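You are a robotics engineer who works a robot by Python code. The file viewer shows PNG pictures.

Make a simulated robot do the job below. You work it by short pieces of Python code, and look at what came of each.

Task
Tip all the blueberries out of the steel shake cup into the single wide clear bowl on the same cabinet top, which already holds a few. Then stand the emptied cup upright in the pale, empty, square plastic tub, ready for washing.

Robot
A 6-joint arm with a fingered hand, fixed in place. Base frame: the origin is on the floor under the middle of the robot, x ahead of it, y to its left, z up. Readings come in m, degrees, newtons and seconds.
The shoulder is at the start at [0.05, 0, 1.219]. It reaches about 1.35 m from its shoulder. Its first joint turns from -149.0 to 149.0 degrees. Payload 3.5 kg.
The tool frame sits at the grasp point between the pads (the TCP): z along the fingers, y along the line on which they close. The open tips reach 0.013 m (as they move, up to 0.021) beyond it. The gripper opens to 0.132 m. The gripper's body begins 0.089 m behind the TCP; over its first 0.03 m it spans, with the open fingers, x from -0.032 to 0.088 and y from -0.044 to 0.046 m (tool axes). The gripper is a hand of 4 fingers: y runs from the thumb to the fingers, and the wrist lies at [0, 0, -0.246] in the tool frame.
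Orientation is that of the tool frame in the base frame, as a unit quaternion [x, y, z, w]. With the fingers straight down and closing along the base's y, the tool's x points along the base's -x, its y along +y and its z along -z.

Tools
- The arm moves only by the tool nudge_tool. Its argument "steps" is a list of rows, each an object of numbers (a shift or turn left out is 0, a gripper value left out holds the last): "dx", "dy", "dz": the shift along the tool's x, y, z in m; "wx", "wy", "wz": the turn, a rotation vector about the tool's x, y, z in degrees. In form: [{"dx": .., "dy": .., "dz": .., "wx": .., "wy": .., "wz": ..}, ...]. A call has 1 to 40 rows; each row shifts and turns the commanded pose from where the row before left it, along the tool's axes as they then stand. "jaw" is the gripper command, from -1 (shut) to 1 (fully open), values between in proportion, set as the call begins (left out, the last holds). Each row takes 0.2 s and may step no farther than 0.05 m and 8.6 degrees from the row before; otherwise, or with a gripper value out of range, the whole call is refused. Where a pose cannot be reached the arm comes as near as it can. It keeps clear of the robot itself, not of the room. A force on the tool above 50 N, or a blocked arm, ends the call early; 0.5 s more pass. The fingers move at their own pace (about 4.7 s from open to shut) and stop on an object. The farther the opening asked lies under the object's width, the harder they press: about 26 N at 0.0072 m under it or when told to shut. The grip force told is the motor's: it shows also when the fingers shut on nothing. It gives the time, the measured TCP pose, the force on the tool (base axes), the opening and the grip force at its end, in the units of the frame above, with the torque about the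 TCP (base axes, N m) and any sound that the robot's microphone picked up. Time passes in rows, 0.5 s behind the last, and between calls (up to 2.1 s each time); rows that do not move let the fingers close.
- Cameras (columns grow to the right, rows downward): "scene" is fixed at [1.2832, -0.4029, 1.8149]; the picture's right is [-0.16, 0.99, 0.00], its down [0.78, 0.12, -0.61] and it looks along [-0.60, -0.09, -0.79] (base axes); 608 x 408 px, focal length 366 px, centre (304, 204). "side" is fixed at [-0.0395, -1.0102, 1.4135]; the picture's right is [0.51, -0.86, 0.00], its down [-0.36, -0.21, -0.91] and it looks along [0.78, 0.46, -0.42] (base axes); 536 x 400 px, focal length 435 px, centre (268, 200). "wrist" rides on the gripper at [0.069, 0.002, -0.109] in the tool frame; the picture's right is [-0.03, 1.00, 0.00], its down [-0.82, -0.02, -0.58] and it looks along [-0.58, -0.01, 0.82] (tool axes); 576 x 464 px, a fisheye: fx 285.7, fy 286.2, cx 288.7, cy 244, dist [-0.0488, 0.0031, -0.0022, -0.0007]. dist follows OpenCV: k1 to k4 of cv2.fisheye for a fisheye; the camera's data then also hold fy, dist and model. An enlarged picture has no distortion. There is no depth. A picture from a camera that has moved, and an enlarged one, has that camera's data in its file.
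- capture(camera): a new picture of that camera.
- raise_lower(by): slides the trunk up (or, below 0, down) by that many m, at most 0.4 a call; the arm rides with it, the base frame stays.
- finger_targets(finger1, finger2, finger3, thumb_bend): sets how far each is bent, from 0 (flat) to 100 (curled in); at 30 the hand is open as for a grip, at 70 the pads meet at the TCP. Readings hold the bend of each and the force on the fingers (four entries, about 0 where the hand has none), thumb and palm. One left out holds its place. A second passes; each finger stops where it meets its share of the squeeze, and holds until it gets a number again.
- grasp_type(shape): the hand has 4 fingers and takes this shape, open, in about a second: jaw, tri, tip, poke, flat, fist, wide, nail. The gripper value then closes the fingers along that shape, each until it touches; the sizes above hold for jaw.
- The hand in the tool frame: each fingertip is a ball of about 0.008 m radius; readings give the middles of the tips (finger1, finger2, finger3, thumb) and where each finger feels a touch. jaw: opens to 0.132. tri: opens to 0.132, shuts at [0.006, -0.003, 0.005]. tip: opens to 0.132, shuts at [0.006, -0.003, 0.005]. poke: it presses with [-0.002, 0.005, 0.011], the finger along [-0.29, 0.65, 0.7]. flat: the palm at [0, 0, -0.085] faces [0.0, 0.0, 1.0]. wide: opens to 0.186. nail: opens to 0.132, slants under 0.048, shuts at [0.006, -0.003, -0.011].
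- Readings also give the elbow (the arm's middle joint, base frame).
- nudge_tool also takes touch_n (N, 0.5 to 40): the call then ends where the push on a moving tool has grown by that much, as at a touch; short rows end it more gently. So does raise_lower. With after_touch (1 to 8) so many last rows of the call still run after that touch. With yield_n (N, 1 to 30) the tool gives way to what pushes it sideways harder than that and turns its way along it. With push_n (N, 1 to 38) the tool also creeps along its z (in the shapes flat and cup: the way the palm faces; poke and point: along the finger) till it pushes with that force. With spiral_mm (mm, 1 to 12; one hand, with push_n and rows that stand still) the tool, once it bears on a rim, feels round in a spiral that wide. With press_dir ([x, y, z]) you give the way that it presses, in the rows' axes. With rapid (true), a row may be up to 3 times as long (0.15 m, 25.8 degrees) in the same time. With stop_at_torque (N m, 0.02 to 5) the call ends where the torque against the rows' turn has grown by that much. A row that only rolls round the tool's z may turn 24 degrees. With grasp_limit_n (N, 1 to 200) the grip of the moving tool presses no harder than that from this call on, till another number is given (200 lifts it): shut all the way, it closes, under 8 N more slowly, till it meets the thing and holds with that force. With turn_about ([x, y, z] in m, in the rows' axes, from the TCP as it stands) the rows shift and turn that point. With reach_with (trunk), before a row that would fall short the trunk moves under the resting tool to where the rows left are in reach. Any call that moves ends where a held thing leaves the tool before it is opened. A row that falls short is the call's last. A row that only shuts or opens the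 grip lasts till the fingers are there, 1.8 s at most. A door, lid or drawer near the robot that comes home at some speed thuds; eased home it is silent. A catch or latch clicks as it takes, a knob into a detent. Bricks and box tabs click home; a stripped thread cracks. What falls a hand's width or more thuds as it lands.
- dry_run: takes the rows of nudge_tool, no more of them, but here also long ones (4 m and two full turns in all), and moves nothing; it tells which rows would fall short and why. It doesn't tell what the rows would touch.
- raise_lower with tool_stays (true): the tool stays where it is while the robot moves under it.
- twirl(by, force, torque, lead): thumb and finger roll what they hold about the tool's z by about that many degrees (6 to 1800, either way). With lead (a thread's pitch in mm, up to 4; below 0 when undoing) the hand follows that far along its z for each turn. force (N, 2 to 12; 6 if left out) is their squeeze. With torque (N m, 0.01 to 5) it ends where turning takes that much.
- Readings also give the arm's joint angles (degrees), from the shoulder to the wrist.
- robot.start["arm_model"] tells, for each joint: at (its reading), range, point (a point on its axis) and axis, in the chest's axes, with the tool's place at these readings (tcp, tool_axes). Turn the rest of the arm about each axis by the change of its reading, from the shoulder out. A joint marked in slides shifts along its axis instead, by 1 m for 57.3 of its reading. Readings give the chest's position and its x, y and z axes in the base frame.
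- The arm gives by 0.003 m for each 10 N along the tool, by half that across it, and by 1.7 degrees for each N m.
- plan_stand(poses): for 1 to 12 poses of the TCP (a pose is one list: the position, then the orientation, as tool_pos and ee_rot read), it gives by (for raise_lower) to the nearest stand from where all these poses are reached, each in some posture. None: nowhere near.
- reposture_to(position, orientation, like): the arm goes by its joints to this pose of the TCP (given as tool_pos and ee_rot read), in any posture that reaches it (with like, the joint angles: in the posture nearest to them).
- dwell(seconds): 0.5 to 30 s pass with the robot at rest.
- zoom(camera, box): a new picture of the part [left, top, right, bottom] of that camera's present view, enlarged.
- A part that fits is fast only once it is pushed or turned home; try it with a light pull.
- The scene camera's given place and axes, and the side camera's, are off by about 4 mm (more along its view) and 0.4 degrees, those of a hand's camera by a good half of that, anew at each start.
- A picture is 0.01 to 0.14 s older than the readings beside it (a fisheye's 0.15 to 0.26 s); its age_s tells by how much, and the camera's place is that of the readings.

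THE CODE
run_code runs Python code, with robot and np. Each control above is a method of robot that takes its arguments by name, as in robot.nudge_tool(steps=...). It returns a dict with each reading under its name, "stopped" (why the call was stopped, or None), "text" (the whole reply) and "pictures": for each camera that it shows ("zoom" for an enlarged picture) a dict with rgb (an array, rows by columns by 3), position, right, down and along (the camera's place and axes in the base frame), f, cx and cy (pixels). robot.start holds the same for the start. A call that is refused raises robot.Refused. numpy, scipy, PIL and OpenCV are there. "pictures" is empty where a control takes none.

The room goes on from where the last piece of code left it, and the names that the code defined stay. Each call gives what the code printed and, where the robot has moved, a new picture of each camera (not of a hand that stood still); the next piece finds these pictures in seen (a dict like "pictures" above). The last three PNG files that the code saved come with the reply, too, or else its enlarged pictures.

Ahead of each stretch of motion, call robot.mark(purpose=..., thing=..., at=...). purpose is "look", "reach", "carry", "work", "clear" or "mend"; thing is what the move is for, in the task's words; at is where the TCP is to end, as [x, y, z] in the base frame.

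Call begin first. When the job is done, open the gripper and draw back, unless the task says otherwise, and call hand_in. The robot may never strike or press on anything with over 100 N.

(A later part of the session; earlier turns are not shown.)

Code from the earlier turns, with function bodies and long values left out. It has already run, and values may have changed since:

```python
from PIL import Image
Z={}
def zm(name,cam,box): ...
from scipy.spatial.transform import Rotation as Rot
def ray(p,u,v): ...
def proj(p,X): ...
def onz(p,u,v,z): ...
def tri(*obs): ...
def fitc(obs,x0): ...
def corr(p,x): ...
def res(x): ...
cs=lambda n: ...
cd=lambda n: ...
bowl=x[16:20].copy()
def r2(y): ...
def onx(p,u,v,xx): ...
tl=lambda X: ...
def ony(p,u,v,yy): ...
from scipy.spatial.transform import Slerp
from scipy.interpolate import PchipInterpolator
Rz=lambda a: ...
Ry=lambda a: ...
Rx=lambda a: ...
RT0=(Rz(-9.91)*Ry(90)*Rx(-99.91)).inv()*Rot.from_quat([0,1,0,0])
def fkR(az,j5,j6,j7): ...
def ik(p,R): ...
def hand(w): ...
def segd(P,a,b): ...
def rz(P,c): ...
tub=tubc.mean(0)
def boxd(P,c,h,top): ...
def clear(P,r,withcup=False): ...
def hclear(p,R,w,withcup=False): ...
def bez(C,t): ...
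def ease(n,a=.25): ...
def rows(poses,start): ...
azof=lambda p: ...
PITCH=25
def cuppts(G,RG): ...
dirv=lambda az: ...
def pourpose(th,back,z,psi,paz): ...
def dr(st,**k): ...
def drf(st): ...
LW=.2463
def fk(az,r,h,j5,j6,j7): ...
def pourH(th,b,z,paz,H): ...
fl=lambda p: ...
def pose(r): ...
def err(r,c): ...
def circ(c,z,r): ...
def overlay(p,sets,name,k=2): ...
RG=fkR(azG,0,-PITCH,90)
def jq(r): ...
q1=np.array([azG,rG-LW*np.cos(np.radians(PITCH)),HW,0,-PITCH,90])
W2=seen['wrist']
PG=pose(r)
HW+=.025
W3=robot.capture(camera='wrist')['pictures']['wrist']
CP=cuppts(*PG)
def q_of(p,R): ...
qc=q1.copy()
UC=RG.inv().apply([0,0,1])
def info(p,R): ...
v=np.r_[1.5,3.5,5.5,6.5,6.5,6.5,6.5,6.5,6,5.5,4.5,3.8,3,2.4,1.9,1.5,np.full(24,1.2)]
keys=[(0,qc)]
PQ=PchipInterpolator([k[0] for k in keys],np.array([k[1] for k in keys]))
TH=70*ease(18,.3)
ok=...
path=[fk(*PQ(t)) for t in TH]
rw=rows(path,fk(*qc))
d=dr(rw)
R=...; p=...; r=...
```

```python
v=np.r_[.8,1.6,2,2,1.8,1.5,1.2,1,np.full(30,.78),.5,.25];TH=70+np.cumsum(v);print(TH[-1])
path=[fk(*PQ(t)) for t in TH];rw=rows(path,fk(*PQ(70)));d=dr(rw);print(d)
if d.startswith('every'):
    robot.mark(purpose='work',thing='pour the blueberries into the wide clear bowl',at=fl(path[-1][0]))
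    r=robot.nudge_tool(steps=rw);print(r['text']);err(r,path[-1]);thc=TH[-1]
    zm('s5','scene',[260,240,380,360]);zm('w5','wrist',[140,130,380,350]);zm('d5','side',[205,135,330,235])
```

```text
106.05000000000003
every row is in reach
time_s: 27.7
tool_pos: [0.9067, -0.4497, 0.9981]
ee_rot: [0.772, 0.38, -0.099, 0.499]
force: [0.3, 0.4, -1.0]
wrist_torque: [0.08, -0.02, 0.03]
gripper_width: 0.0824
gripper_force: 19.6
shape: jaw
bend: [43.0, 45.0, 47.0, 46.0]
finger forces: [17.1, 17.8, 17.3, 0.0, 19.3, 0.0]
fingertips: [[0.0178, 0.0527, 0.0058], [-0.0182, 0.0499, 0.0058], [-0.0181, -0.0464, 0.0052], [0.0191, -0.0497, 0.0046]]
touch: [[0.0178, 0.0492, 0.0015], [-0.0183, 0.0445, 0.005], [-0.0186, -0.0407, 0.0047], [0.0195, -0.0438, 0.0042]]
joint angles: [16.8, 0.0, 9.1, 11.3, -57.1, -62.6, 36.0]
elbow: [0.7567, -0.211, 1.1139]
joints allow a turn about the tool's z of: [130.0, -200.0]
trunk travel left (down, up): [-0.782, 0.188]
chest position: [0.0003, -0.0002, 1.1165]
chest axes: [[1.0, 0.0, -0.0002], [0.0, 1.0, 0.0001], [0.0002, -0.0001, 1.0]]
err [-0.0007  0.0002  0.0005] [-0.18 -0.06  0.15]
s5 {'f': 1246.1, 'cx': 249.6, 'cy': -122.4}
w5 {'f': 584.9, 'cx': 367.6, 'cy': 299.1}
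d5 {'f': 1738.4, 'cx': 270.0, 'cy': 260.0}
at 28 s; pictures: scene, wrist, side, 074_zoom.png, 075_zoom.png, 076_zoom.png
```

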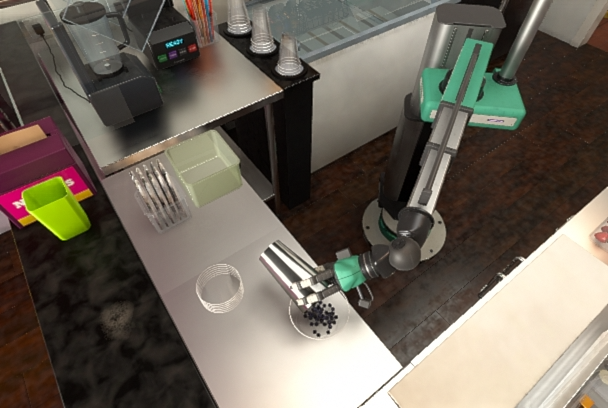

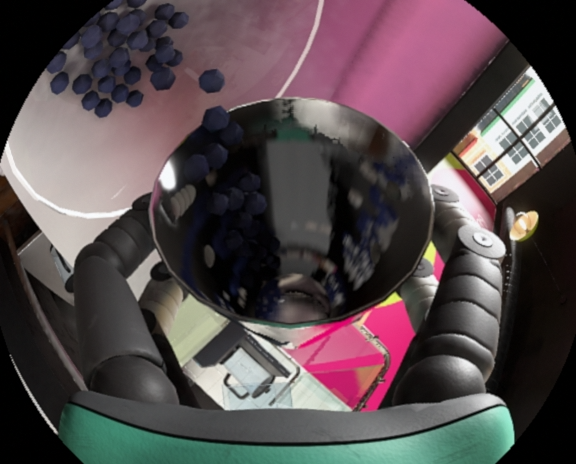

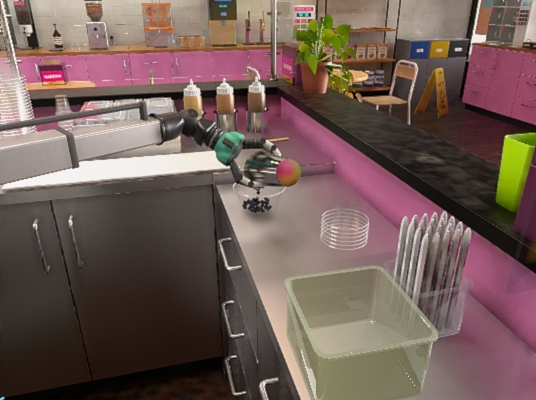

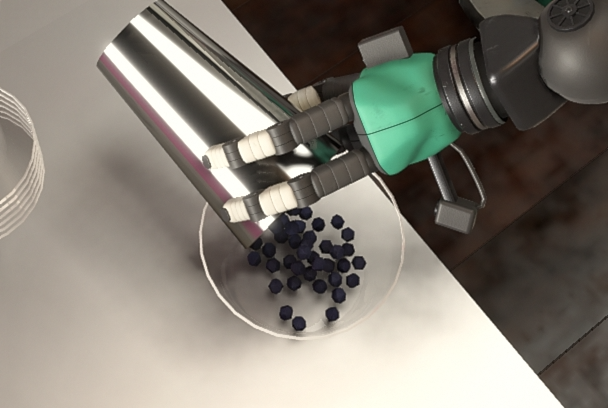

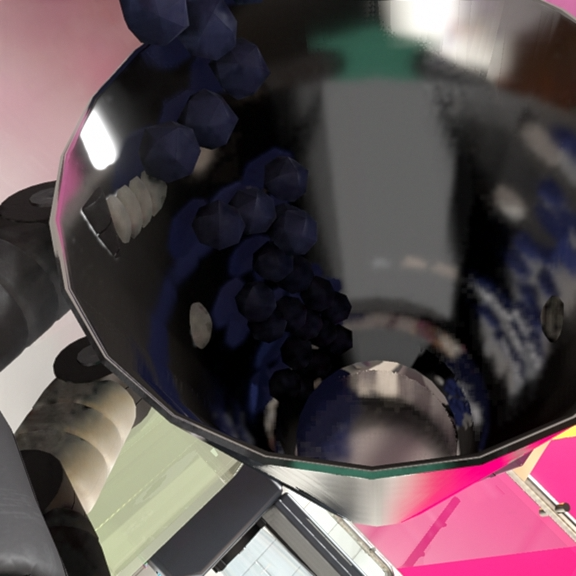

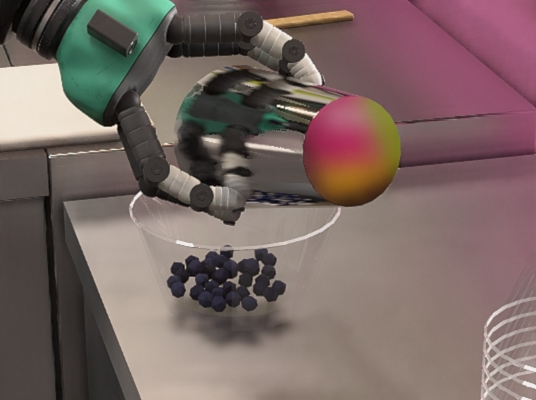

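```python
TH=thc+(120-thc)*ease(20,.2)
path=[fk(*PQ(t)) for t in TH];rw=rows(path,fk(*PQ(thc)))+[{}]*4;d=dr(rw);print(d)
if d.startswith('every'):
    robot.mark(purpose='work',thing='pour the blueberries into the wide clear bowl',at=fl(path[-1][0]))
    r=robot.nudge_tool(steps=rw);print(r['text']);err(r,path[-1]);thc=TH[-1]
    zm('s5','scene',[260,240,380,360]);zm('w5','wrist',[130,75,450,345]);zm('d5','side',[205,135,330,235])
```

```text
every row is in reach
time_s: 34.9
tool_pos: [0.9206, -0.4348, 0.9969]
ee_rot: [0.734, 0.453, -0.26, 0.434]
force: [-0.3, 0.8, -1.9]
mean force: [0.22, -0.09, -1.57]
wrist_torque: [0.06, -0.05, -0.05]
gripper_width: 0.0809
gripper_force: 20.0
shape: jaw
bend: [43.0, 45.0, 47.0, 47.0]
finger forces: [20.5, 19.9, 19.3, 0.0, 22.4, 0.0]
fingertips: [[0.0179, 0.0532, 0.0049], [-0.0182, 0.0499, 0.0058], [-0.0181, -0.0464, 0.0052], [0.0194, -0.0481, 0.0051]]
touch: [[0.0183, 0.0484, 0.0026], [-0.0178, 0.0446, 0.0055], [-0.0181, -0.0405, 0.005], [0.0192, -0.0443, 0.0044]]
joint angles: [14.3, 0.0, 10.8, 13.0, -59.9, -76.9, 19.9]
elbow: [0.8224, -0.1932, 1.1203]
joints allow a turn about the tool's z of: [150.0, -190.0]
trunk travel left (down, up): [-0.782, 0.188]
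chest position: [0.0012, -0.0002, 1.1175]
chest axes: [[1.0, 0.0, -0.0002], [0.0, 1.0, 0.0001], [0.0002, -0.0001, 1.0]]
err [ 0.0004  0.0012 -0.0005] [ 0.17 -0.22  0.12]
s5 {'f': 1246.1, 'cx': 249.6, 'cy': -122.4}
w5 {'f': 373.4, 'cx': 284.6, 'cy': 360.0}
d5 {'f': 1738.4, 'cx': 270.0, 'cy': 260.0}
at 35 s; pictures: scene, wrist, side, 080_zoom.png, 081_zoom.png, 082_zoom.png
```

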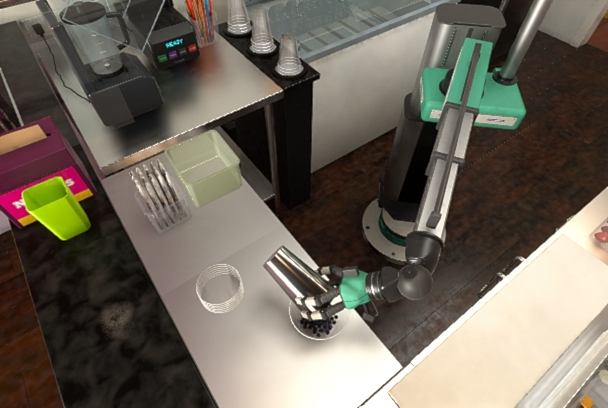

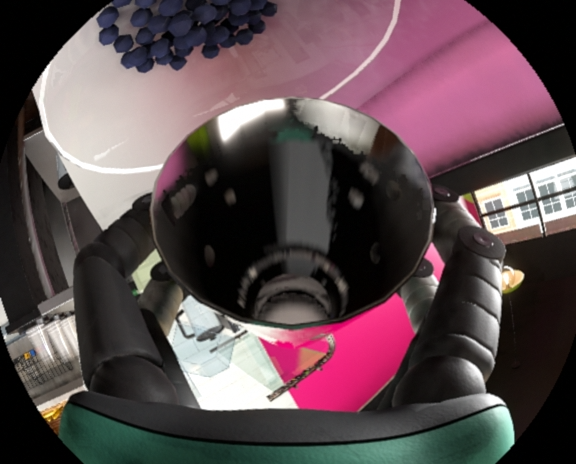

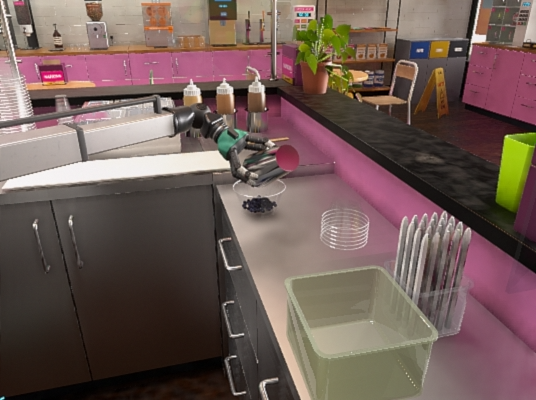

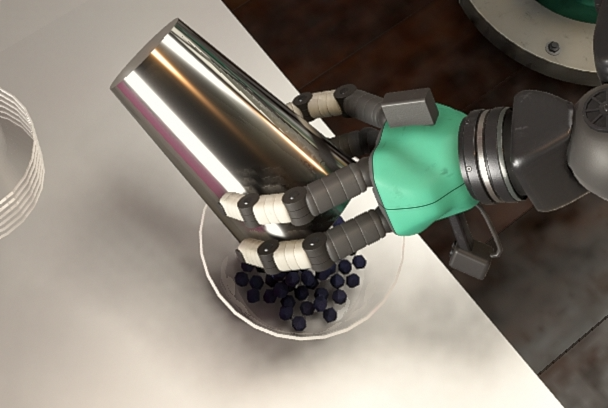

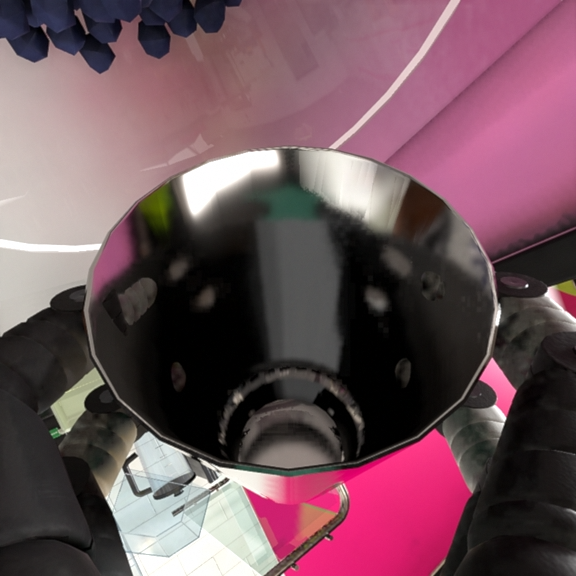

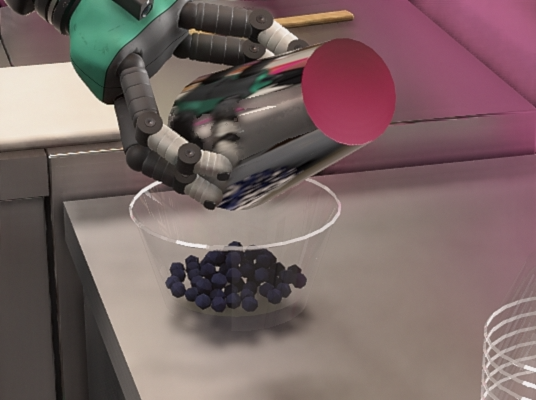

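```python
Image.fromarray((255*(Z['w5']['rgb']/255.)**.45).astype(np.uint8)).resize((1000,1000),Image.LANCZOS).save('b.png')
def sq(c,h,z,ang):
    t=np.linspace(-h,h,12);P=np.vstack([np.c_[t,0*t+h],np.c_[t,0*t-h],np.c_[0*t+h,t],np.c_[0*t-h,t]]);return Rz(ang).apply(np.c_[P,0*P[:,0]])+[c[0],c[1],z]
for nm,pp,pts in(('scene',cs('s2'),[(300,85),(415,102),(378,188),(263,170)]),('side',cd('dtub'),[(165,55),(368,130),(290,269),(80,180)]),('side inner',cd('dtub'),[(165,63),(360,133),(288,260),(92,178)])):
    print(nm,[Rz(-44).apply(onz(pp,u,v,.975)-tub)[:2].round(4) for u,v in pts])
sets=[sq(tub,.095,.975,44),circ(tub,.863,.033)]
overlay(cs('s2'),sets,'o1.png');overlay(cd('dtub'),sets,'o2.png')
for hd in(azof(tub),-54,-46):
    R=fkR(hd,0,-PITCH,90);p=np.array([tub[0],tub[1],.991]);print(hd,q_of(p,R).round(2),hclear(p,R,.084),hclear(p,R,.12),clear(p+R.apply(CP),0))
```

```text
scene [array([-0.0973, -0.003 ]), array([0.0021, 0.0916]), array([ 0.0957, -0.0018]), array([ 0.0026, -0.0907])]
side [array([ 0.1013, -0.0019]), array([-0.0046, -0.0917]), array([-0.0987,  0.0073]), array([-0.006 ,  0.0916])]
side inner [array([0.0925, 0.0015]), array([-0.006 , -0.0855]), array([-0.0926,  0.0054]), array([-0.006 ,  0.0844])]
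-61.55312525916488 [-61.55   0.74   1.1   -0.   -25.    90.  ] {'bowl': 0.454, 'top': 0.104, 'lids': 0.299, 'straw': 0.091, 'tub': 0.012, 'left': 0.71} {'bowl': 0.453, 'top': 0.104, 'lids': 0.288, 'straw': 0.086, 'tub': 0.005, 'left': 0.71} {'bowl': 0.492, 'top': 0.003, 'lids': 0.318, 'straw': 0.076, 'tub': 0.043, 'left': 0.761}
-54 [-63.83   0.74   1.1   20.1  -26.75  67.72] {'bowl': 0.46, 'top': 0.104, 'lids': 0.302, 'straw': 0.097, 'tub': 0.016, 'left': 0.727} {'bowl': 0.454, 'top': 0.104, 'lids': 0.289, 'straw': 0.094, 'tub': 0.006, 'left': 0.723} {'bowl': 0.492, 'top': 0.003, 'lids': 0.318, 'straw': 0.077, 'tub': 0.043, 'left': 0.76}
-46 [-66.14   0.75   1.1   36.45 -31.69  49.04] {'bowl': 0.467, 'top': 0.104, 'lids': 0.306, 'straw': 0.104, 'tub': 0.019, 'left': 0.734} {'bowl': 0.456, 'top': 0.104, 'lids': 0.291, 'straw': 0.103, 'tub': 0.008, 'left': 0.725} {'bowl': 0.492, 'top': 0.003, 'lids': 0.318, 'straw': 0.077, 'tub': 0.043, 'left': 0.76}
at 35 s; pictures: b.png, o1.png, o2.png
```

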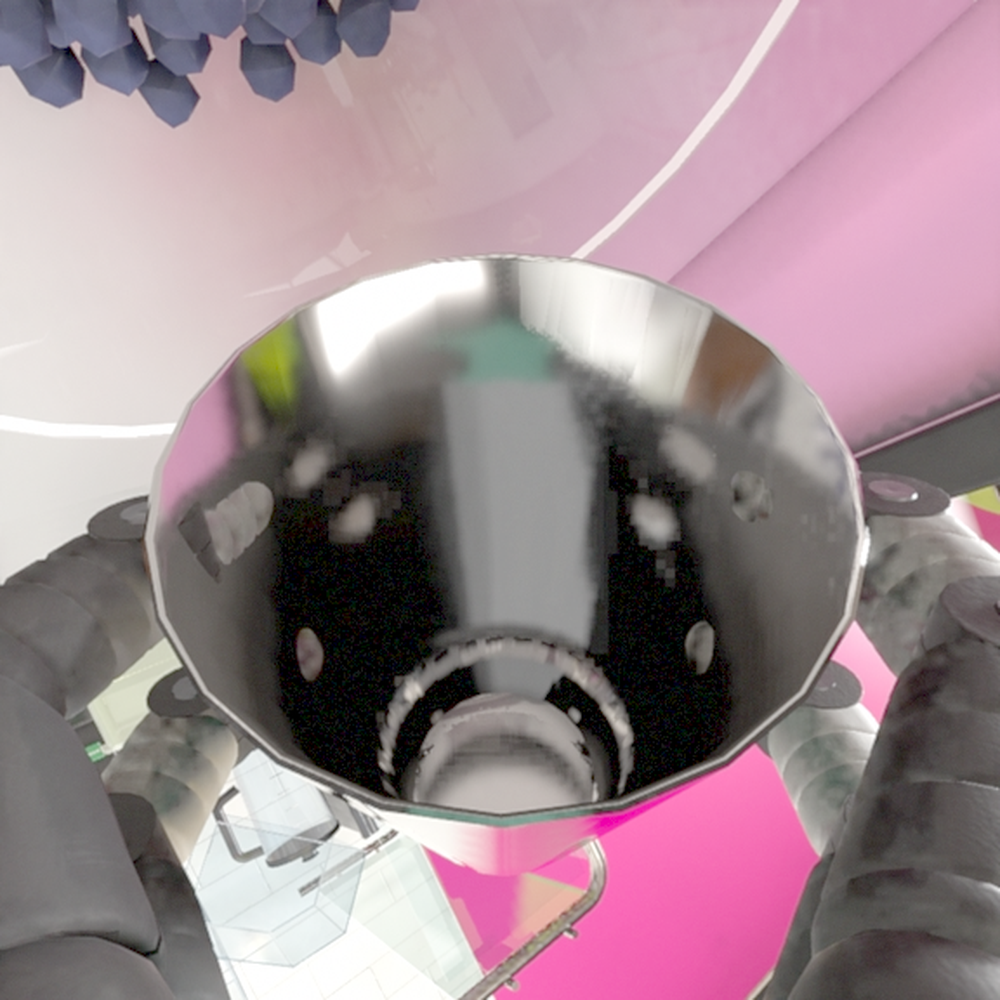

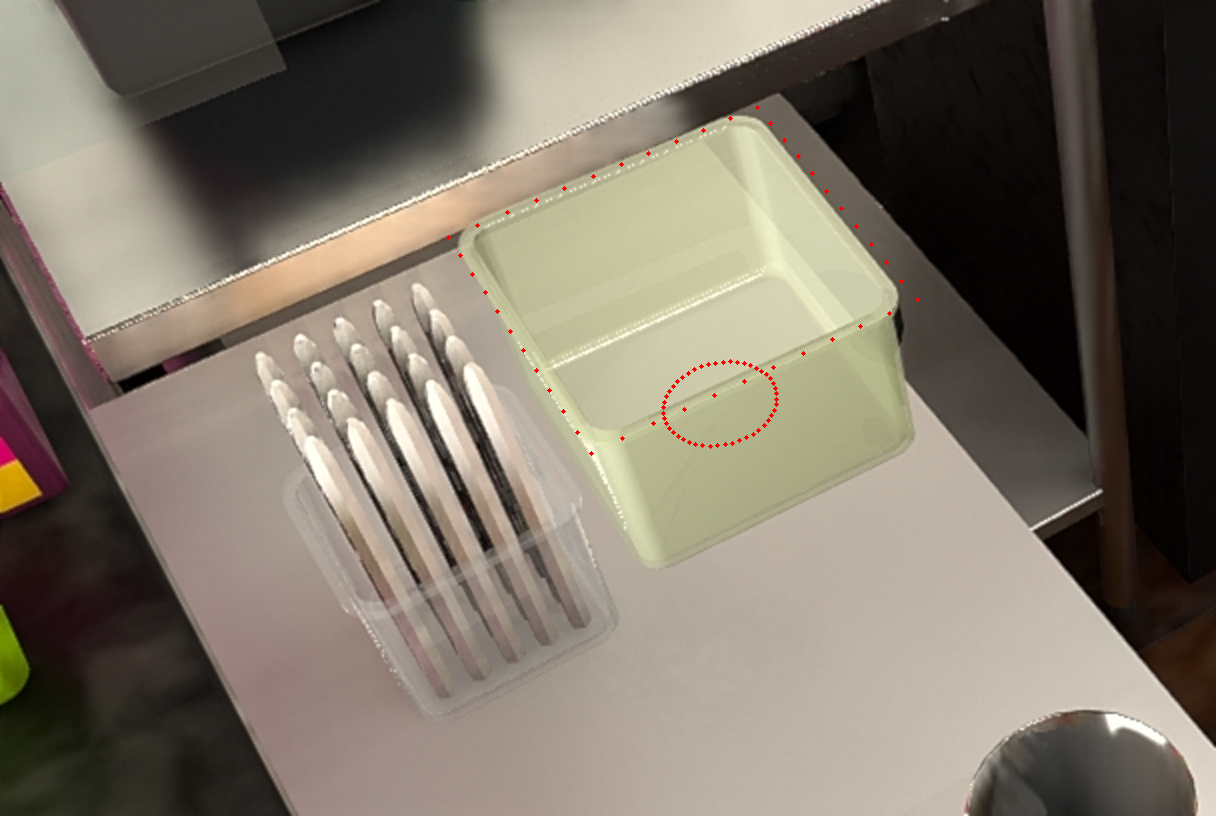

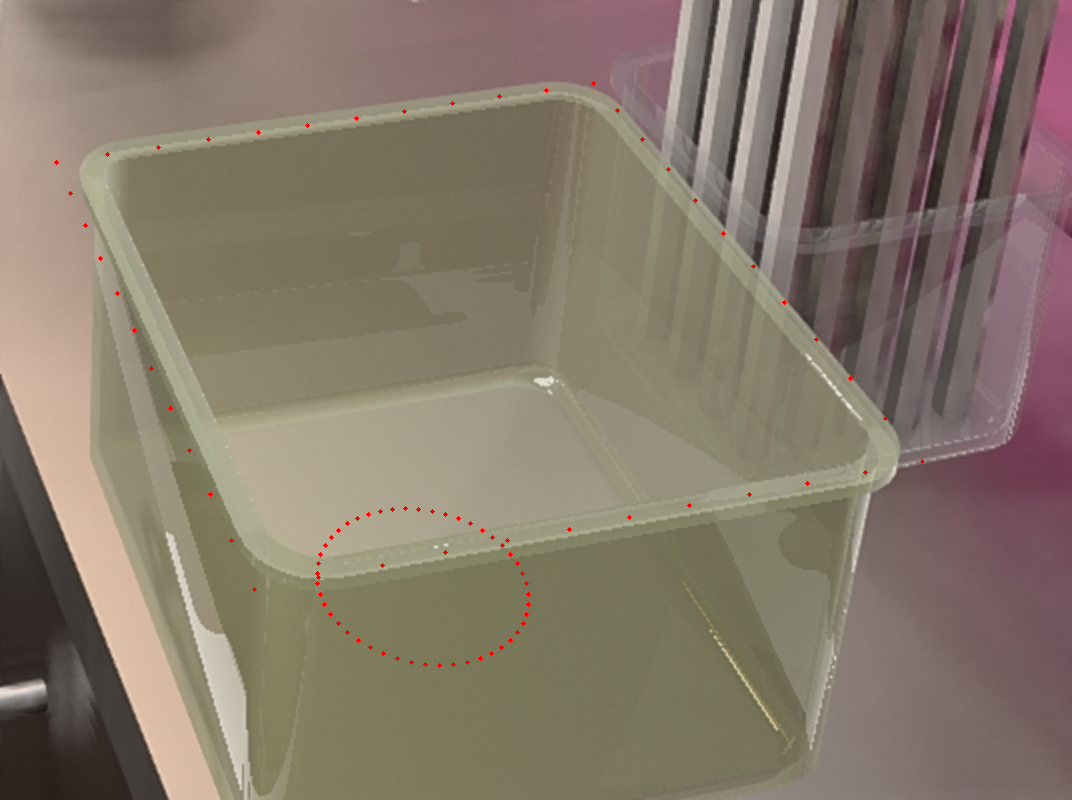

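```python
UP=.125
qa=PQ(120).copy();qa[2]=HW+UP;pa,Ra=fk(*qa)
RB=fkR(-48,0,-PITCH,90);pb=np.array([tub[0],tub[1],HW+UP+RB.apply([0,0,LW])[2]]);qb=q_of(pb,RB)
sl=Slerp([0,1],Rot.concatenate([Ra,RB]))
Tp=ease(28,.3);Tr=np.r_[ease(25,.2),np.ones(3)];path=[];ok=True
for t,u in zip(Tp,Tr):
    R=sl(min(u,1));p=pa+(pb-pa)*t;p[2]=HW+UP+R.apply([0,0,LW])[2];path.append((p,R))
    i=info(p,R);print(q_of(p,R).round(2),i[0],*i[2:]);ok&=min([1]+list(i[3].values())+list(i[4].values()))>.024
rw=rows(path,(pa,Ra));mx=max(np.linalg.norm([r_['wx'],r_['wy'],r_['wz']]) for r_ in rw);print(mx,ok)
if ok and mx<8.6:
    robot.mark(purpose='carry',thing='emptied steel cup to the pale square tub',at=[float(tub[0]),float(tub[1]),.991])
    r=robot.raise_lower(by=UP);HW+=UP;err(r,(pa,Ra));print(r['stopped'])
    d=dr(rw);print(d)
    if d.startswith('every') and r['stopped'] is None:
        r=robot.nudge_tool(steps=rw);print(r['text']);err(r,path[-1])
        p,R=pose(r);overlay(cd(zm('d6','side',[230,150,480,400])),[p+R.apply(CP[-48:]),p+R.apply(CP[:48])],'o1.png')
        overlay(cs(zm('s6','scene',[110,70,280,230])),[p+R.apply(CP[-48:]),p+R.apply(CP[:48])],'o2.png')
```

```text
[-14.39   0.89   1.24 -59.89 -76.96  20.36] 119.5 [ 0.919 -0.437  1.122] {} {}
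[-14.79   0.89   1.24 -59.14 -76.45  21.91] 118.1 [ 0.915 -0.441  1.119] {} {}
[-15.46   0.89   1.24 -57.9  -75.57  24.46] 115.6 [ 0.909 -0.447  1.115] {} {}
[-16.42   0.88   1.24 -56.16 -74.24  27.97] 112.0 [ 0.9   -0.456  1.11 ] {} {}
[-17.71   0.87   1.24 -53.92 -72.38  32.37] 107.2 [ 0.889 -0.467  1.104] {} {}
[-19.3    0.85   1.24 -51.41 -70.06  37.03] 101.6 [ 0.875 -0.481  1.098] {} {}
[-21.17   0.84   1.24 -48.82 -67.4   41.35] 95.9 [ 0.859 -0.497  1.092] {} {}
[-23.34   0.82   1.24 -46.09 -64.44  45.28] 90.1 [ 0.84  -0.515  1.088] {} {}
[-25.82   0.81   1.24 -43.17 -61.23  48.76] 84.2 [ 0.819 -0.536  1.085] {} {}
[-28.39   0.79   1.24 -40.06 -57.94  51.92] 78.2 [ 0.798 -0.557  1.082] {} {}
[-31.05   0.78   1.24 -36.72 -54.62  54.71] 72.2 [ 0.777 -0.578  1.081] {} {}
[-33.79   0.77   1.24 -33.09 -51.32  57.11] 66.0 [ 0.756 -0.599  1.081] {} {}
[-36.59   0.75   1.24 -29.11 -48.08  59.1 ] 59.9 [ 0.735 -0.619  1.082] {} {}
[-39.44   0.75   1.24 -24.74 -44.95  60.63] 53.6 [ 0.714 -0.64   1.084] {} {}
[-42.31   0.74   1.24 -19.92 -41.98  61.69] 47.4 [ 0.693 -0.661  1.087] {} {}
[-45.2    0.73   1.24 -14.63 -39.23  62.25] 41.1 [ 0.672 -0.682  1.091] {} {'tub': 0.045}
[-48.07   0.73   1.24  -8.84 -36.75  62.34] 34.8 [ 0.651 -0.703  1.096] {} {'tub': 0.028}
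[-50.91   0.72   1.24  -2.59 -34.57  62.  ] 28.5 [ 0.63  -0.724  1.102] {} {'tub': 0.015}
[-53.69   0.72   1.24   4.06 -32.72  61.31] 22.2 [ 0.609 -0.744  1.109] {} {'tub': 0.008}
[-56.4    0.72   1.24  11.   -31.21  60.38] 15.9 [ 0.588 -0.765  1.117] {} {'tub': 0.008}
[-58.74   0.73   1.24  17.34 -30.12  59.52] 10.2 [ 0.569 -0.784  1.124] {} {'tub': 0.013}
[-60.68   0.73   1.24  22.57 -29.51  58.54] 5.7 [ 0.553 -0.8    1.13 ] {} {'tub': 0.021}
[-62.26   0.73   1.24  26.62 -29.27  57.49] 2.5 [ 0.539 -0.814  1.134] {} {'tub': 0.032}
[-63.5    0.74   1.24  29.5  -29.33  56.36] 0.6 [ 0.528 -0.825  1.137] {} {'tub': 0.042}
[-64.43   0.74   1.24  31.23 -29.62  55.1 ] 0.0 [ 0.519 -0.833  1.138] {} {'tub': 0.051}
[-65.07   0.74   1.24  32.19 -29.96  54.  ] 0.0 [ 0.513 -0.84   1.138] {} {'tub': 0.058}
[-65.45   0.74   1.24  32.74 -30.16  53.36] 0.0 [ 0.509 -0.843  1.138] {} {}
[-65.58   0.75   1.24  32.93 -30.23  53.15] 0.0 [ 0.508 -0.845  1.138] {} {}
6.793374133758997 False
at 35 s; pictures: none, as the robot has not moved
```

```python
UP=.135
qa=PQ(120).copy();qa[2]=HW+UP;pa,Ra=fk(*qa)
pb=np.array([tub[0],tub[1],HW+UP+RB.apply([0,0,LW])[2]]);qb=q_of(pb,RB)
Tp=ease(29,.3);Tr=np.r_[ease(21,.2),np.ones(8)];path=[];ok=True
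for t,u in zip(Tp,Tr):
    R=sl(min(u,1));p=pa+(pb-pa)*t;p[2]=HW+UP+R.apply([0,0,LW])[2];path.append((p,R))
    i=info(p,R);print(q_of(p,R).round(2),i[0],*i[2:]);ok&=min([1]+list(i[3].values())+list(i[4].values()))>.024
rw=rows(path,(pa,Ra));mx=max(np.linalg.norm([r_['wx'],r_['wy'],r_['wz']]) for r_ in rw);print(mx,ok)
if ok and mx<8.6:
    robot.mark(purpose='carry',thing='emptied steel cup to the pale square tub',at=[float(tub[0]),float(tub[1]),.991])
    r=robot.raise_lower(by=UP);HW+=UP;err(r,(pa,Ra));print(r['stopped'])
    d=dr(rw);print(d)
    if d.startswith('every') and r['stopped'] is None:
        r=robot.nudge_tool(steps=rw);print(r['text']);err(r,path[-1])
        p,R=pose(r);overlay(cd(zm('d6','side',[230,130,480,400])),[p+R.apply(CP[-48:]),p+R.apply(CP[:48])],'o1.png')
        overlay(cs(zm('s6','scene',[110,70,280,230])),[p+R.apply(CP[-48:]),p+R.apply(CP[:48])],'o2.png')
```

```text
[-14.4    0.89   1.25 -59.79 -76.93  20.6 ] 119.3 [ 0.919 -0.437  1.131] {} {}
[-14.82   0.89   1.25 -58.75 -76.33  22.86] 117.2 [ 0.916 -0.441  1.128] {} {}
[-15.54   0.89   1.25 -57.03 -75.23  26.59] 113.7 [ 0.91  -0.446  1.122] {} {}
[-16.58   0.88   1.25 -54.64 -73.52  31.71] 108.4 [ 0.902 -0.455  1.115] {} {}
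[-17.94   0.86   1.25 -51.8  -71.17  37.67] 101.9 [ 0.891 -0.465  1.108] {} {}
[-19.57   0.85   1.25 -48.95 -68.42  43.31] 95.1 [ 0.878 -0.478  1.102] {} {}
[-21.46   0.83   1.25 -46.04 -65.31  48.59] 88.2 [ 0.863 -0.493  1.097] {} {}
[-23.64   0.82   1.25 -43.02 -61.88  53.45] 81.1 [ 0.845 -0.51   1.093] {} {}
[-26.13   0.8    1.25 -39.81 -58.17  57.82] 73.9 [ 0.826 -0.53   1.091] {} {}
[-28.74   0.78   1.25 -36.4  -54.37  61.81] 66.6 [ 0.805 -0.55   1.091] {} {}
[-31.44   0.77   1.25 -32.74 -50.55  65.42] 59.3 [ 0.785 -0.57   1.092] {} {}
[-34.19   0.75   1.25 -28.79 -46.75  68.62] 51.9 [ 0.765 -0.59   1.095] {} {}
[-36.99   0.74   1.25 -24.47 -43.05  71.39] 44.4 [ 0.744 -0.61   1.099] {} {}
[-39.79   0.73   1.25 -19.72 -39.48  73.71] 36.9 [ 0.724 -0.63   1.105] {} {}
[-42.59   0.72   1.25 -14.51 -36.11  75.55] 29.4 [ 0.704 -0.65   1.111] {} {}
[-45.35   0.72   1.25  -8.8  -32.97  76.9 ] 21.9 [ 0.683 -0.67   1.12 ] {} {}
[-48.06   0.71   1.25  -2.58 -30.11  77.79] 14.4 [ 0.663 -0.691  1.129] {} {}
[-50.63   0.71   1.25   3.68 -27.96  77.4 ] 8.1 [ 0.643 -0.711  1.137] {} {'tub': 0.059}
[-53.08   0.71   1.25   9.68 -26.71  75.47] 3.6 [ 0.622 -0.731  1.143] {} {'tub': 0.048}
[-55.43   0.71   1.25  15.19 -26.31  72.22] 0.9 [ 0.602 -0.751  1.147] {} {'tub': 0.041}
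[-57.66   0.72   1.25  19.78 -26.69  68.07] 0.0 [ 0.582 -0.771  1.148] {} {'tub': 0.041}
[-59.57   0.72   1.25  23.27 -27.39  64.16] 0.0 [ 0.565 -0.788  1.148] {} {'tub': 0.041}
[-61.2    0.73   1.25  26.09 -28.07  60.97] 0.0 [ 0.55  -0.803  1.148] {} {'tub': 0.041}
[-62.56   0.73   1.25  28.33 -28.69  58.42] 0.0 [ 0.537 -0.816  1.148] {} {'tub': 0.044}
[-63.66   0.74   1.25  30.06 -29.23  56.44] 0.0 [ 0.526 -0.826  1.148] {} {'tub': 0.051}
[-64.5    0.74   1.25  31.35 -29.66  54.97] 0.0 [ 0.518 -0.834  1.148] {} {'tub': 0.058}
[-65.1    0.74   1.25  32.24 -29.98  53.94] 0.0 [ 0.512 -0.84   1.148] {} {}
[-65.46   0.74   1.25  32.76 -30.17  53.34] 0.0 [ 0.509 -0.843  1.148] {} {}
[-65.58   0.75   1.25  32.93 -30.23  53.15] 0.0 [ 0.508 -0.845  1.148] {} {}
8.082768091157996 True
err [ 0.0003 -0.0004  0.0002] [ 0.29 -0.12  0.17]
None
every row is in reach
time_s: 42.9
tool_pos: [0.5091, -0.8445, 1.1481]
ee_rot: [0.771, -0.342, 0.491, 0.217]
force: [0.3, 0.3, -2.2]
wrist_torque: [0.0, 0.0, 0.02]
gripper_width: 0.0808
gripper_force: 20.0
shape: jaw
bend: [43.0, 45.0, 47.0, 47.0]
finger forces: [20.9, 20.4, 19.4, 0.0, 22.2, 0.0]
fingertips: [[0.0179, 0.0532, 0.0049], [-0.0182, 0.0499, 0.0058], [-0.0181, -0.0464, 0.0052], [0.0194, -0.0481, 0.0051]]
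touch: [[0.0179, 0.0484, 0.0016], [-0.0175, 0.0451, 0.0052], [-0.0179, -0.0407, 0.0044], [0.0183, -0.0444, 0.0043]]
joint angles: [65.6, 0.0, 6.7, 8.6, 33.1, -30.5, 53.0]
elbow: [0.3177, -0.591, 1.2526]
joints allow a turn about the tool's z of: [120.0, -220.0]
trunk travel left (down, up): [-0.917, 0.053]
chest position: [0.0006, 0.0001, 1.2528]
chest axes: [[1.0, 0.0, -0.0001], [0.0, 1.0, 0.0001], [0.0001, -0.0001, 1.0]]
err [0.0015 0.0001 0.0002] [ 0.08 -0.02  0.2 ]
d6 {'f': 643.9, 'cx': 139.1, 'cy': 103.7}
s6 {'f': 934.5, 'cx': 582.0, 'cy': 341.7}
at 43 s; pictures: scene, wrist, side, o1.png, o2.png
```

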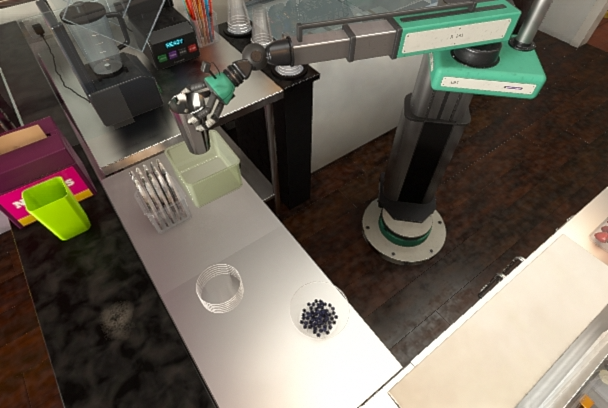

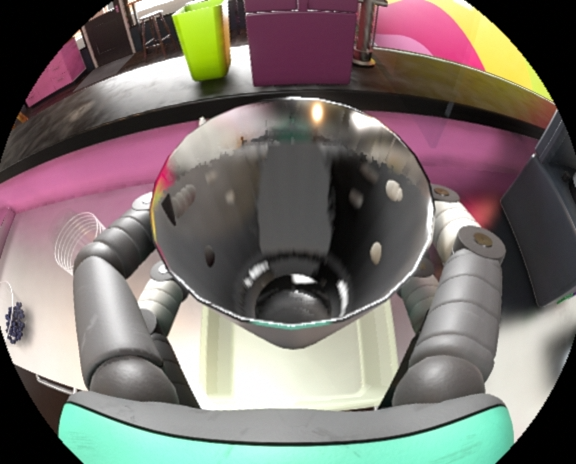

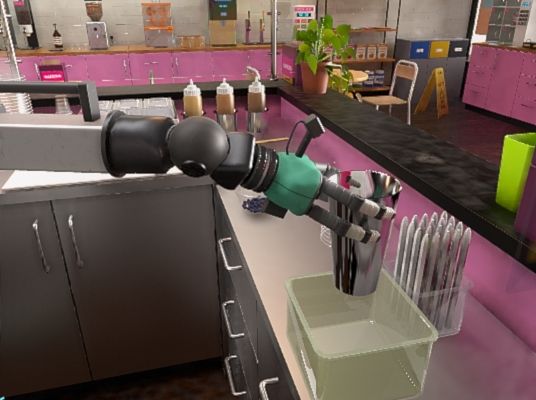

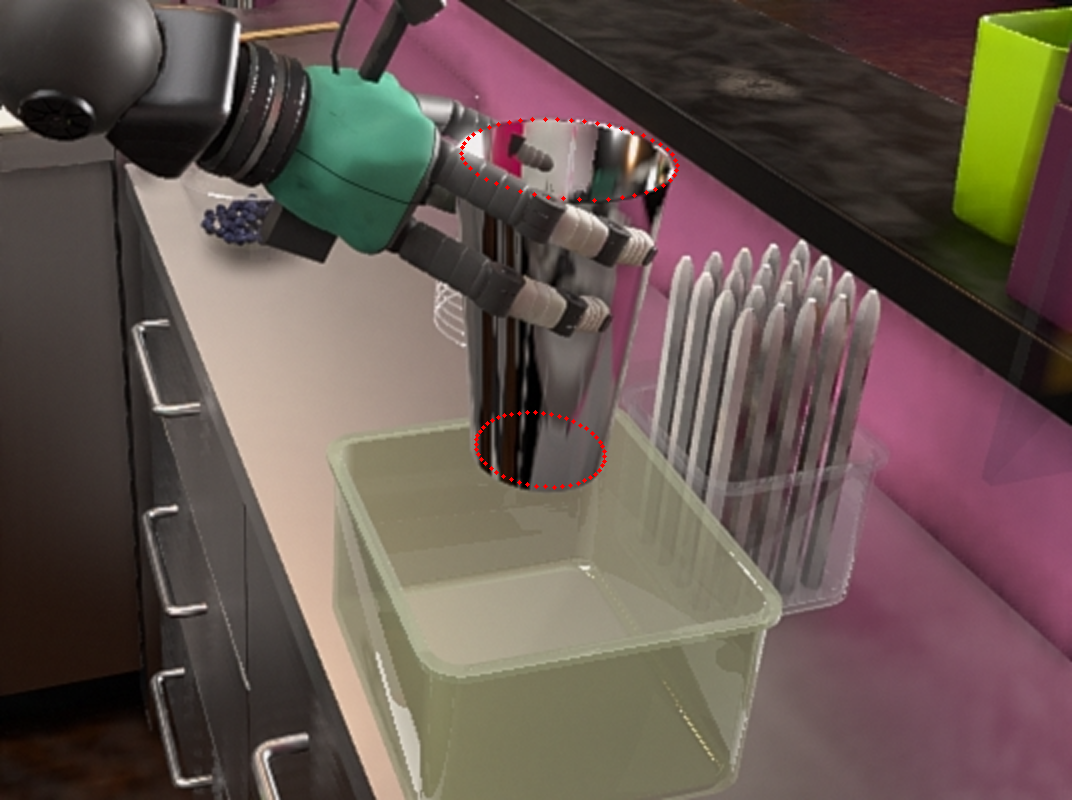

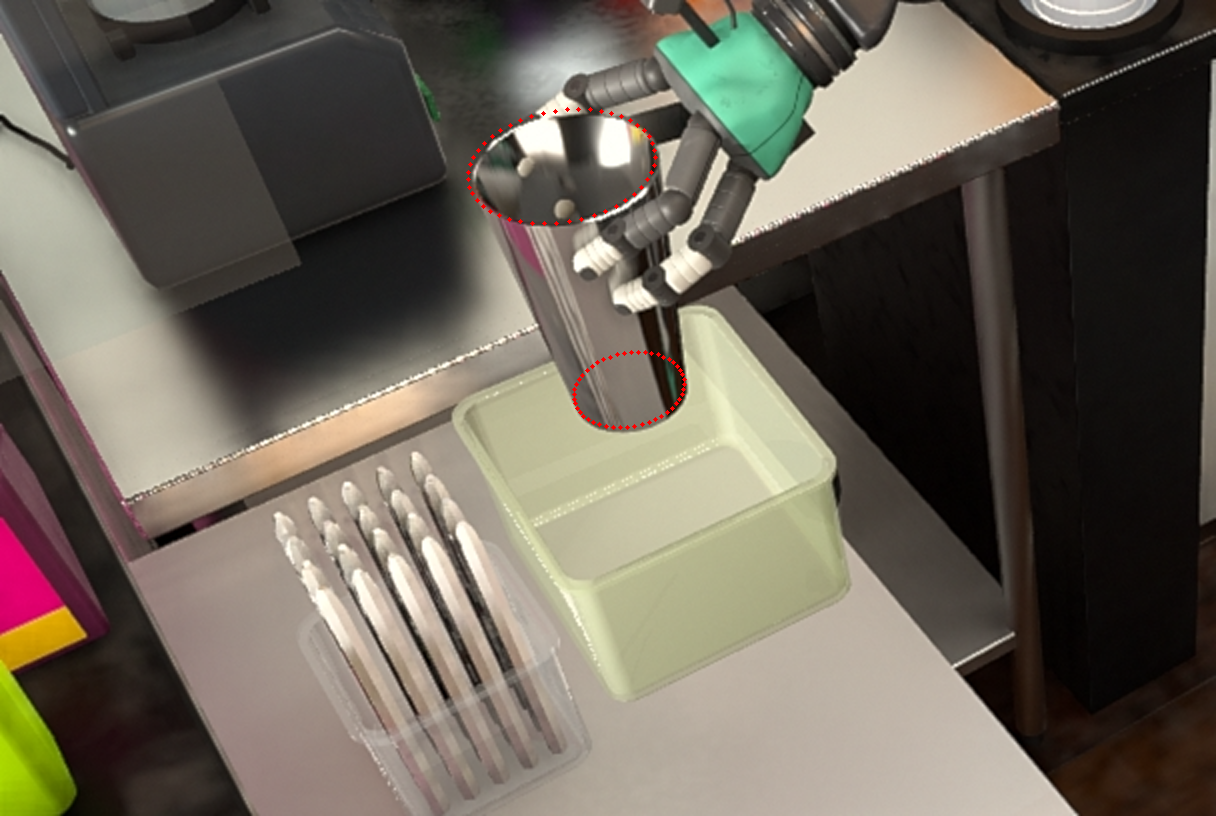

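```python
p=zm('w6','wrist',[235,235,355,340]);Image.fromarray((255*(p['rgb']/255.)**.6).astype(np.uint8)).save('b.png')
p=zm('s7','scene',[170,230,420,408]);Image.fromarray(p['rgb']).resize((1216,816),Image.LANCZOS).save('c.png')
def rect(c,hx,hy,z,ang):
    t=np.linspace(-1,1,12);P=np.vstack([np.c_[t,0*t+1],np.c_[t,0*t-1],np.c_[0*t+1,t],np.c_[0*t-1,t]])*[hx,hy];return Rz(ang).apply(np.c_[P,0*P[:,0]])+[c[0],c[1],z]
overlay(seen['wrist'],[rect(tub,.0925,.085,.975,44)],'o1.png')
```

```text
w6 {'f': 1286.5, 'cx': 256.4, 'cy': 77.8}
s7 {'f': 840.0, 'cx': 324.6, 'cy': -59.6}
at 43 s; pictures: b.png, c.png, o1.png
```

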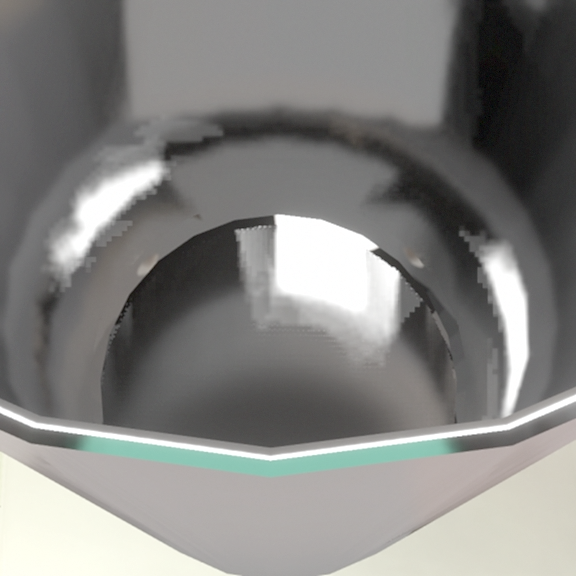

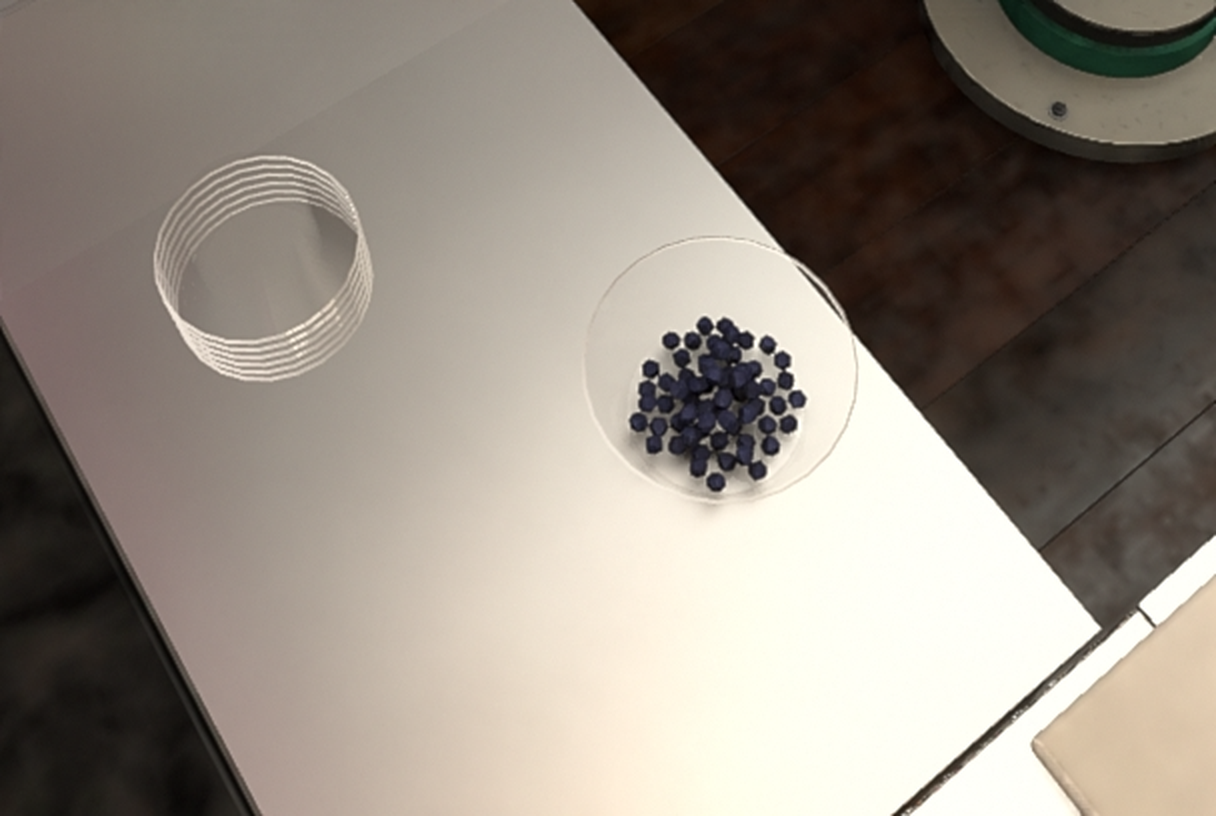

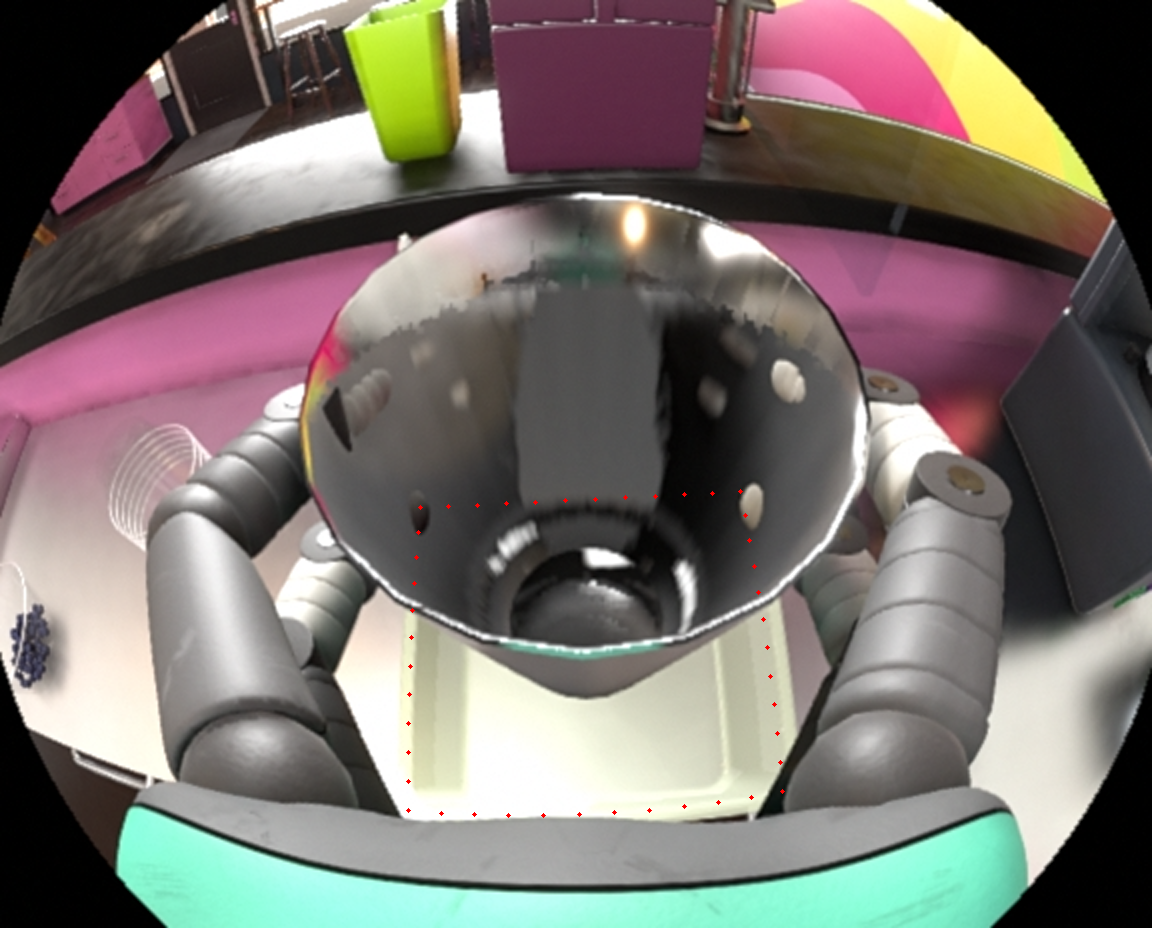

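```python
robot.mark(purpose='carry',thing='stand the emptied steel cup in the pale square tub',at=[float(tub[0]),float(tub[1]),.991])
r=robot.raise_lower(by=-.146);print(r['stopped'],r['tool_pos'],r['force'])
if r['stopped'] is None and r['force'][2]<1:
    r=robot.raise_lower(by=-.016,touch_n=2.5);print(r['text'])
zm('d8','side',[250,210,480,400])
```

```text
None [0.5075, -0.8458, 1.0019] [-0.6, -0.2, -1.4]
time_s: 46.5
tool_pos: [0.508, -0.844, 0.9917]
ee_rot: [0.771, -0.342, 0.492, 0.217]
force: [0.6, -0.9, -1.8]
wrist_torque: [-0.01, -0.01, -0.03]
gripper_width: 0.0809
gripper_force: 20.1
shape: jaw
bend: [43.0, 45.0, 47.0, 47.0]
finger forces: [20.9, 20.9, 20.1, 0.0, 22.2, 0.0]
fingertips: [[0.0179, 0.0532, 0.0049], [-0.0182, 0.0499, 0.0058], [-0.0181, -0.0464, 0.0052], [0.0194, -0.0481, 0.0051]]
touch: [[0.0177, 0.0492, 0.0024], [-0.0179, 0.0445, 0.0056], [-0.0184, -0.041, 0.0053], [0.0189, -0.044, 0.0041]]
joint angles: [65.6, 0.0, 6.7, 8.5, 33.3, -30.3, 52.8]
elbow: [0.3158, -0.5887, 1.0956]
trunk travel left (down, up): [-0.761, 0.209]
chest position: [-0.0, -0.0005, 1.0962]
chest axes: [[1.0, 0.0, 0.0], [0.0, 1.0, -0.0001], [0.0, 0.0001, 1.0]]
stopped: the force on the tool changed by as much as was asked; the commanded pose is now the measured one
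d8 {'f': 915.0, 'cx': 63.8, 'cy': -21.1}
at 47 s; pictures: scene, wrist, side, 094_zoom.png
```

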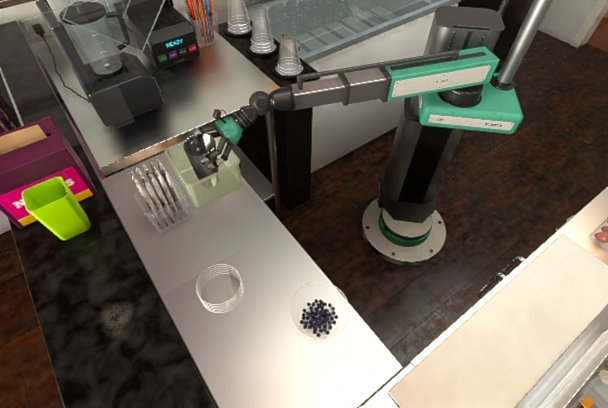

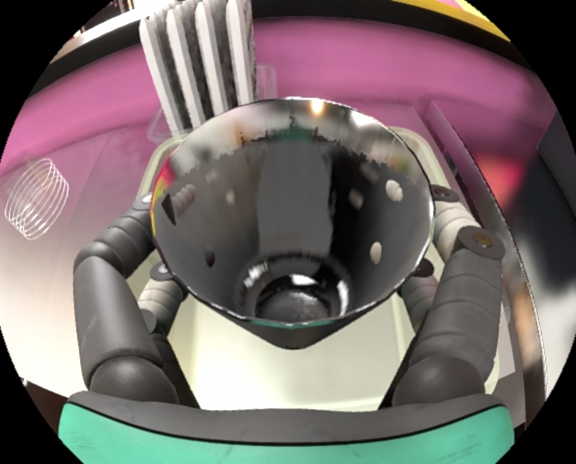

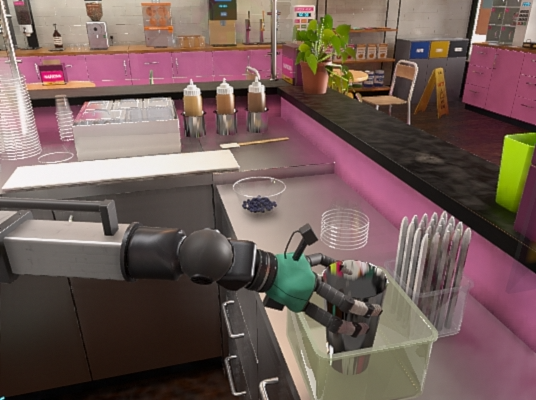

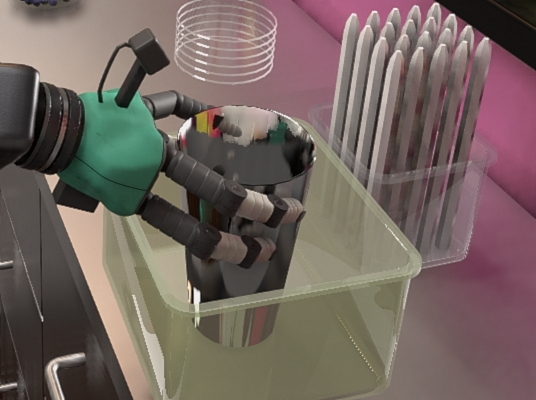

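```python
robot.mark(purpose='clear',thing='emptied steel cup in the tub',at=[float(tub[0]),float(tub[1]),1.09])
r=robot.nudge_tool(steps=[{}],jaw=.86);print(r['text'])
zm('d9','side',[250,210,480,400])
```

```text
time_s: 48.1
tool_pos: [0.508, -0.8441, 0.9915]
ee_rot: [0.771, -0.342, 0.491, 0.217]
force: [-0.1, -0.6, -1.7]
mean force: [-0.11, -0.27, -0.81]
wrist_torque: [-0.04, 0.0, -0.01]
gripper_width: 0.123
gripper_force: 0.1
shape: jaw
bend: [33.0, 33.0, 33.0, 33.0]
finger forces: [0.0, 0.1, 0.0, 0.0, 0.1, 0.0]
fingertips: [[0.0185, 0.069, 0.0052], [-0.0183, 0.0693, 0.0054], [-0.0178, -0.0688, 0.0053], [0.0191, -0.0701, 0.005]]
joint angles: [65.6, 0.0, 6.7, 8.5, 33.2, -30.3, 52.9]
elbow: [0.3158, -0.5887, 1.0956]
joints allow a turn about the tool's z of: [120.0, -220.0]
trunk travel left (down, up): [-0.761, 0.209]
chest position: [-0.0, -0.0006, 1.0962]
chest axes: [[1.0, 0.0, 0.0], [0.0, 1.0, 0.0], [0.0, 0.0, 1.0]]
d9 {'f': 915.0, 'cx': 63.8, 'cy': -21.1}
at 48 s; pictures: scene, wrist, side, 097_zoom.png
```

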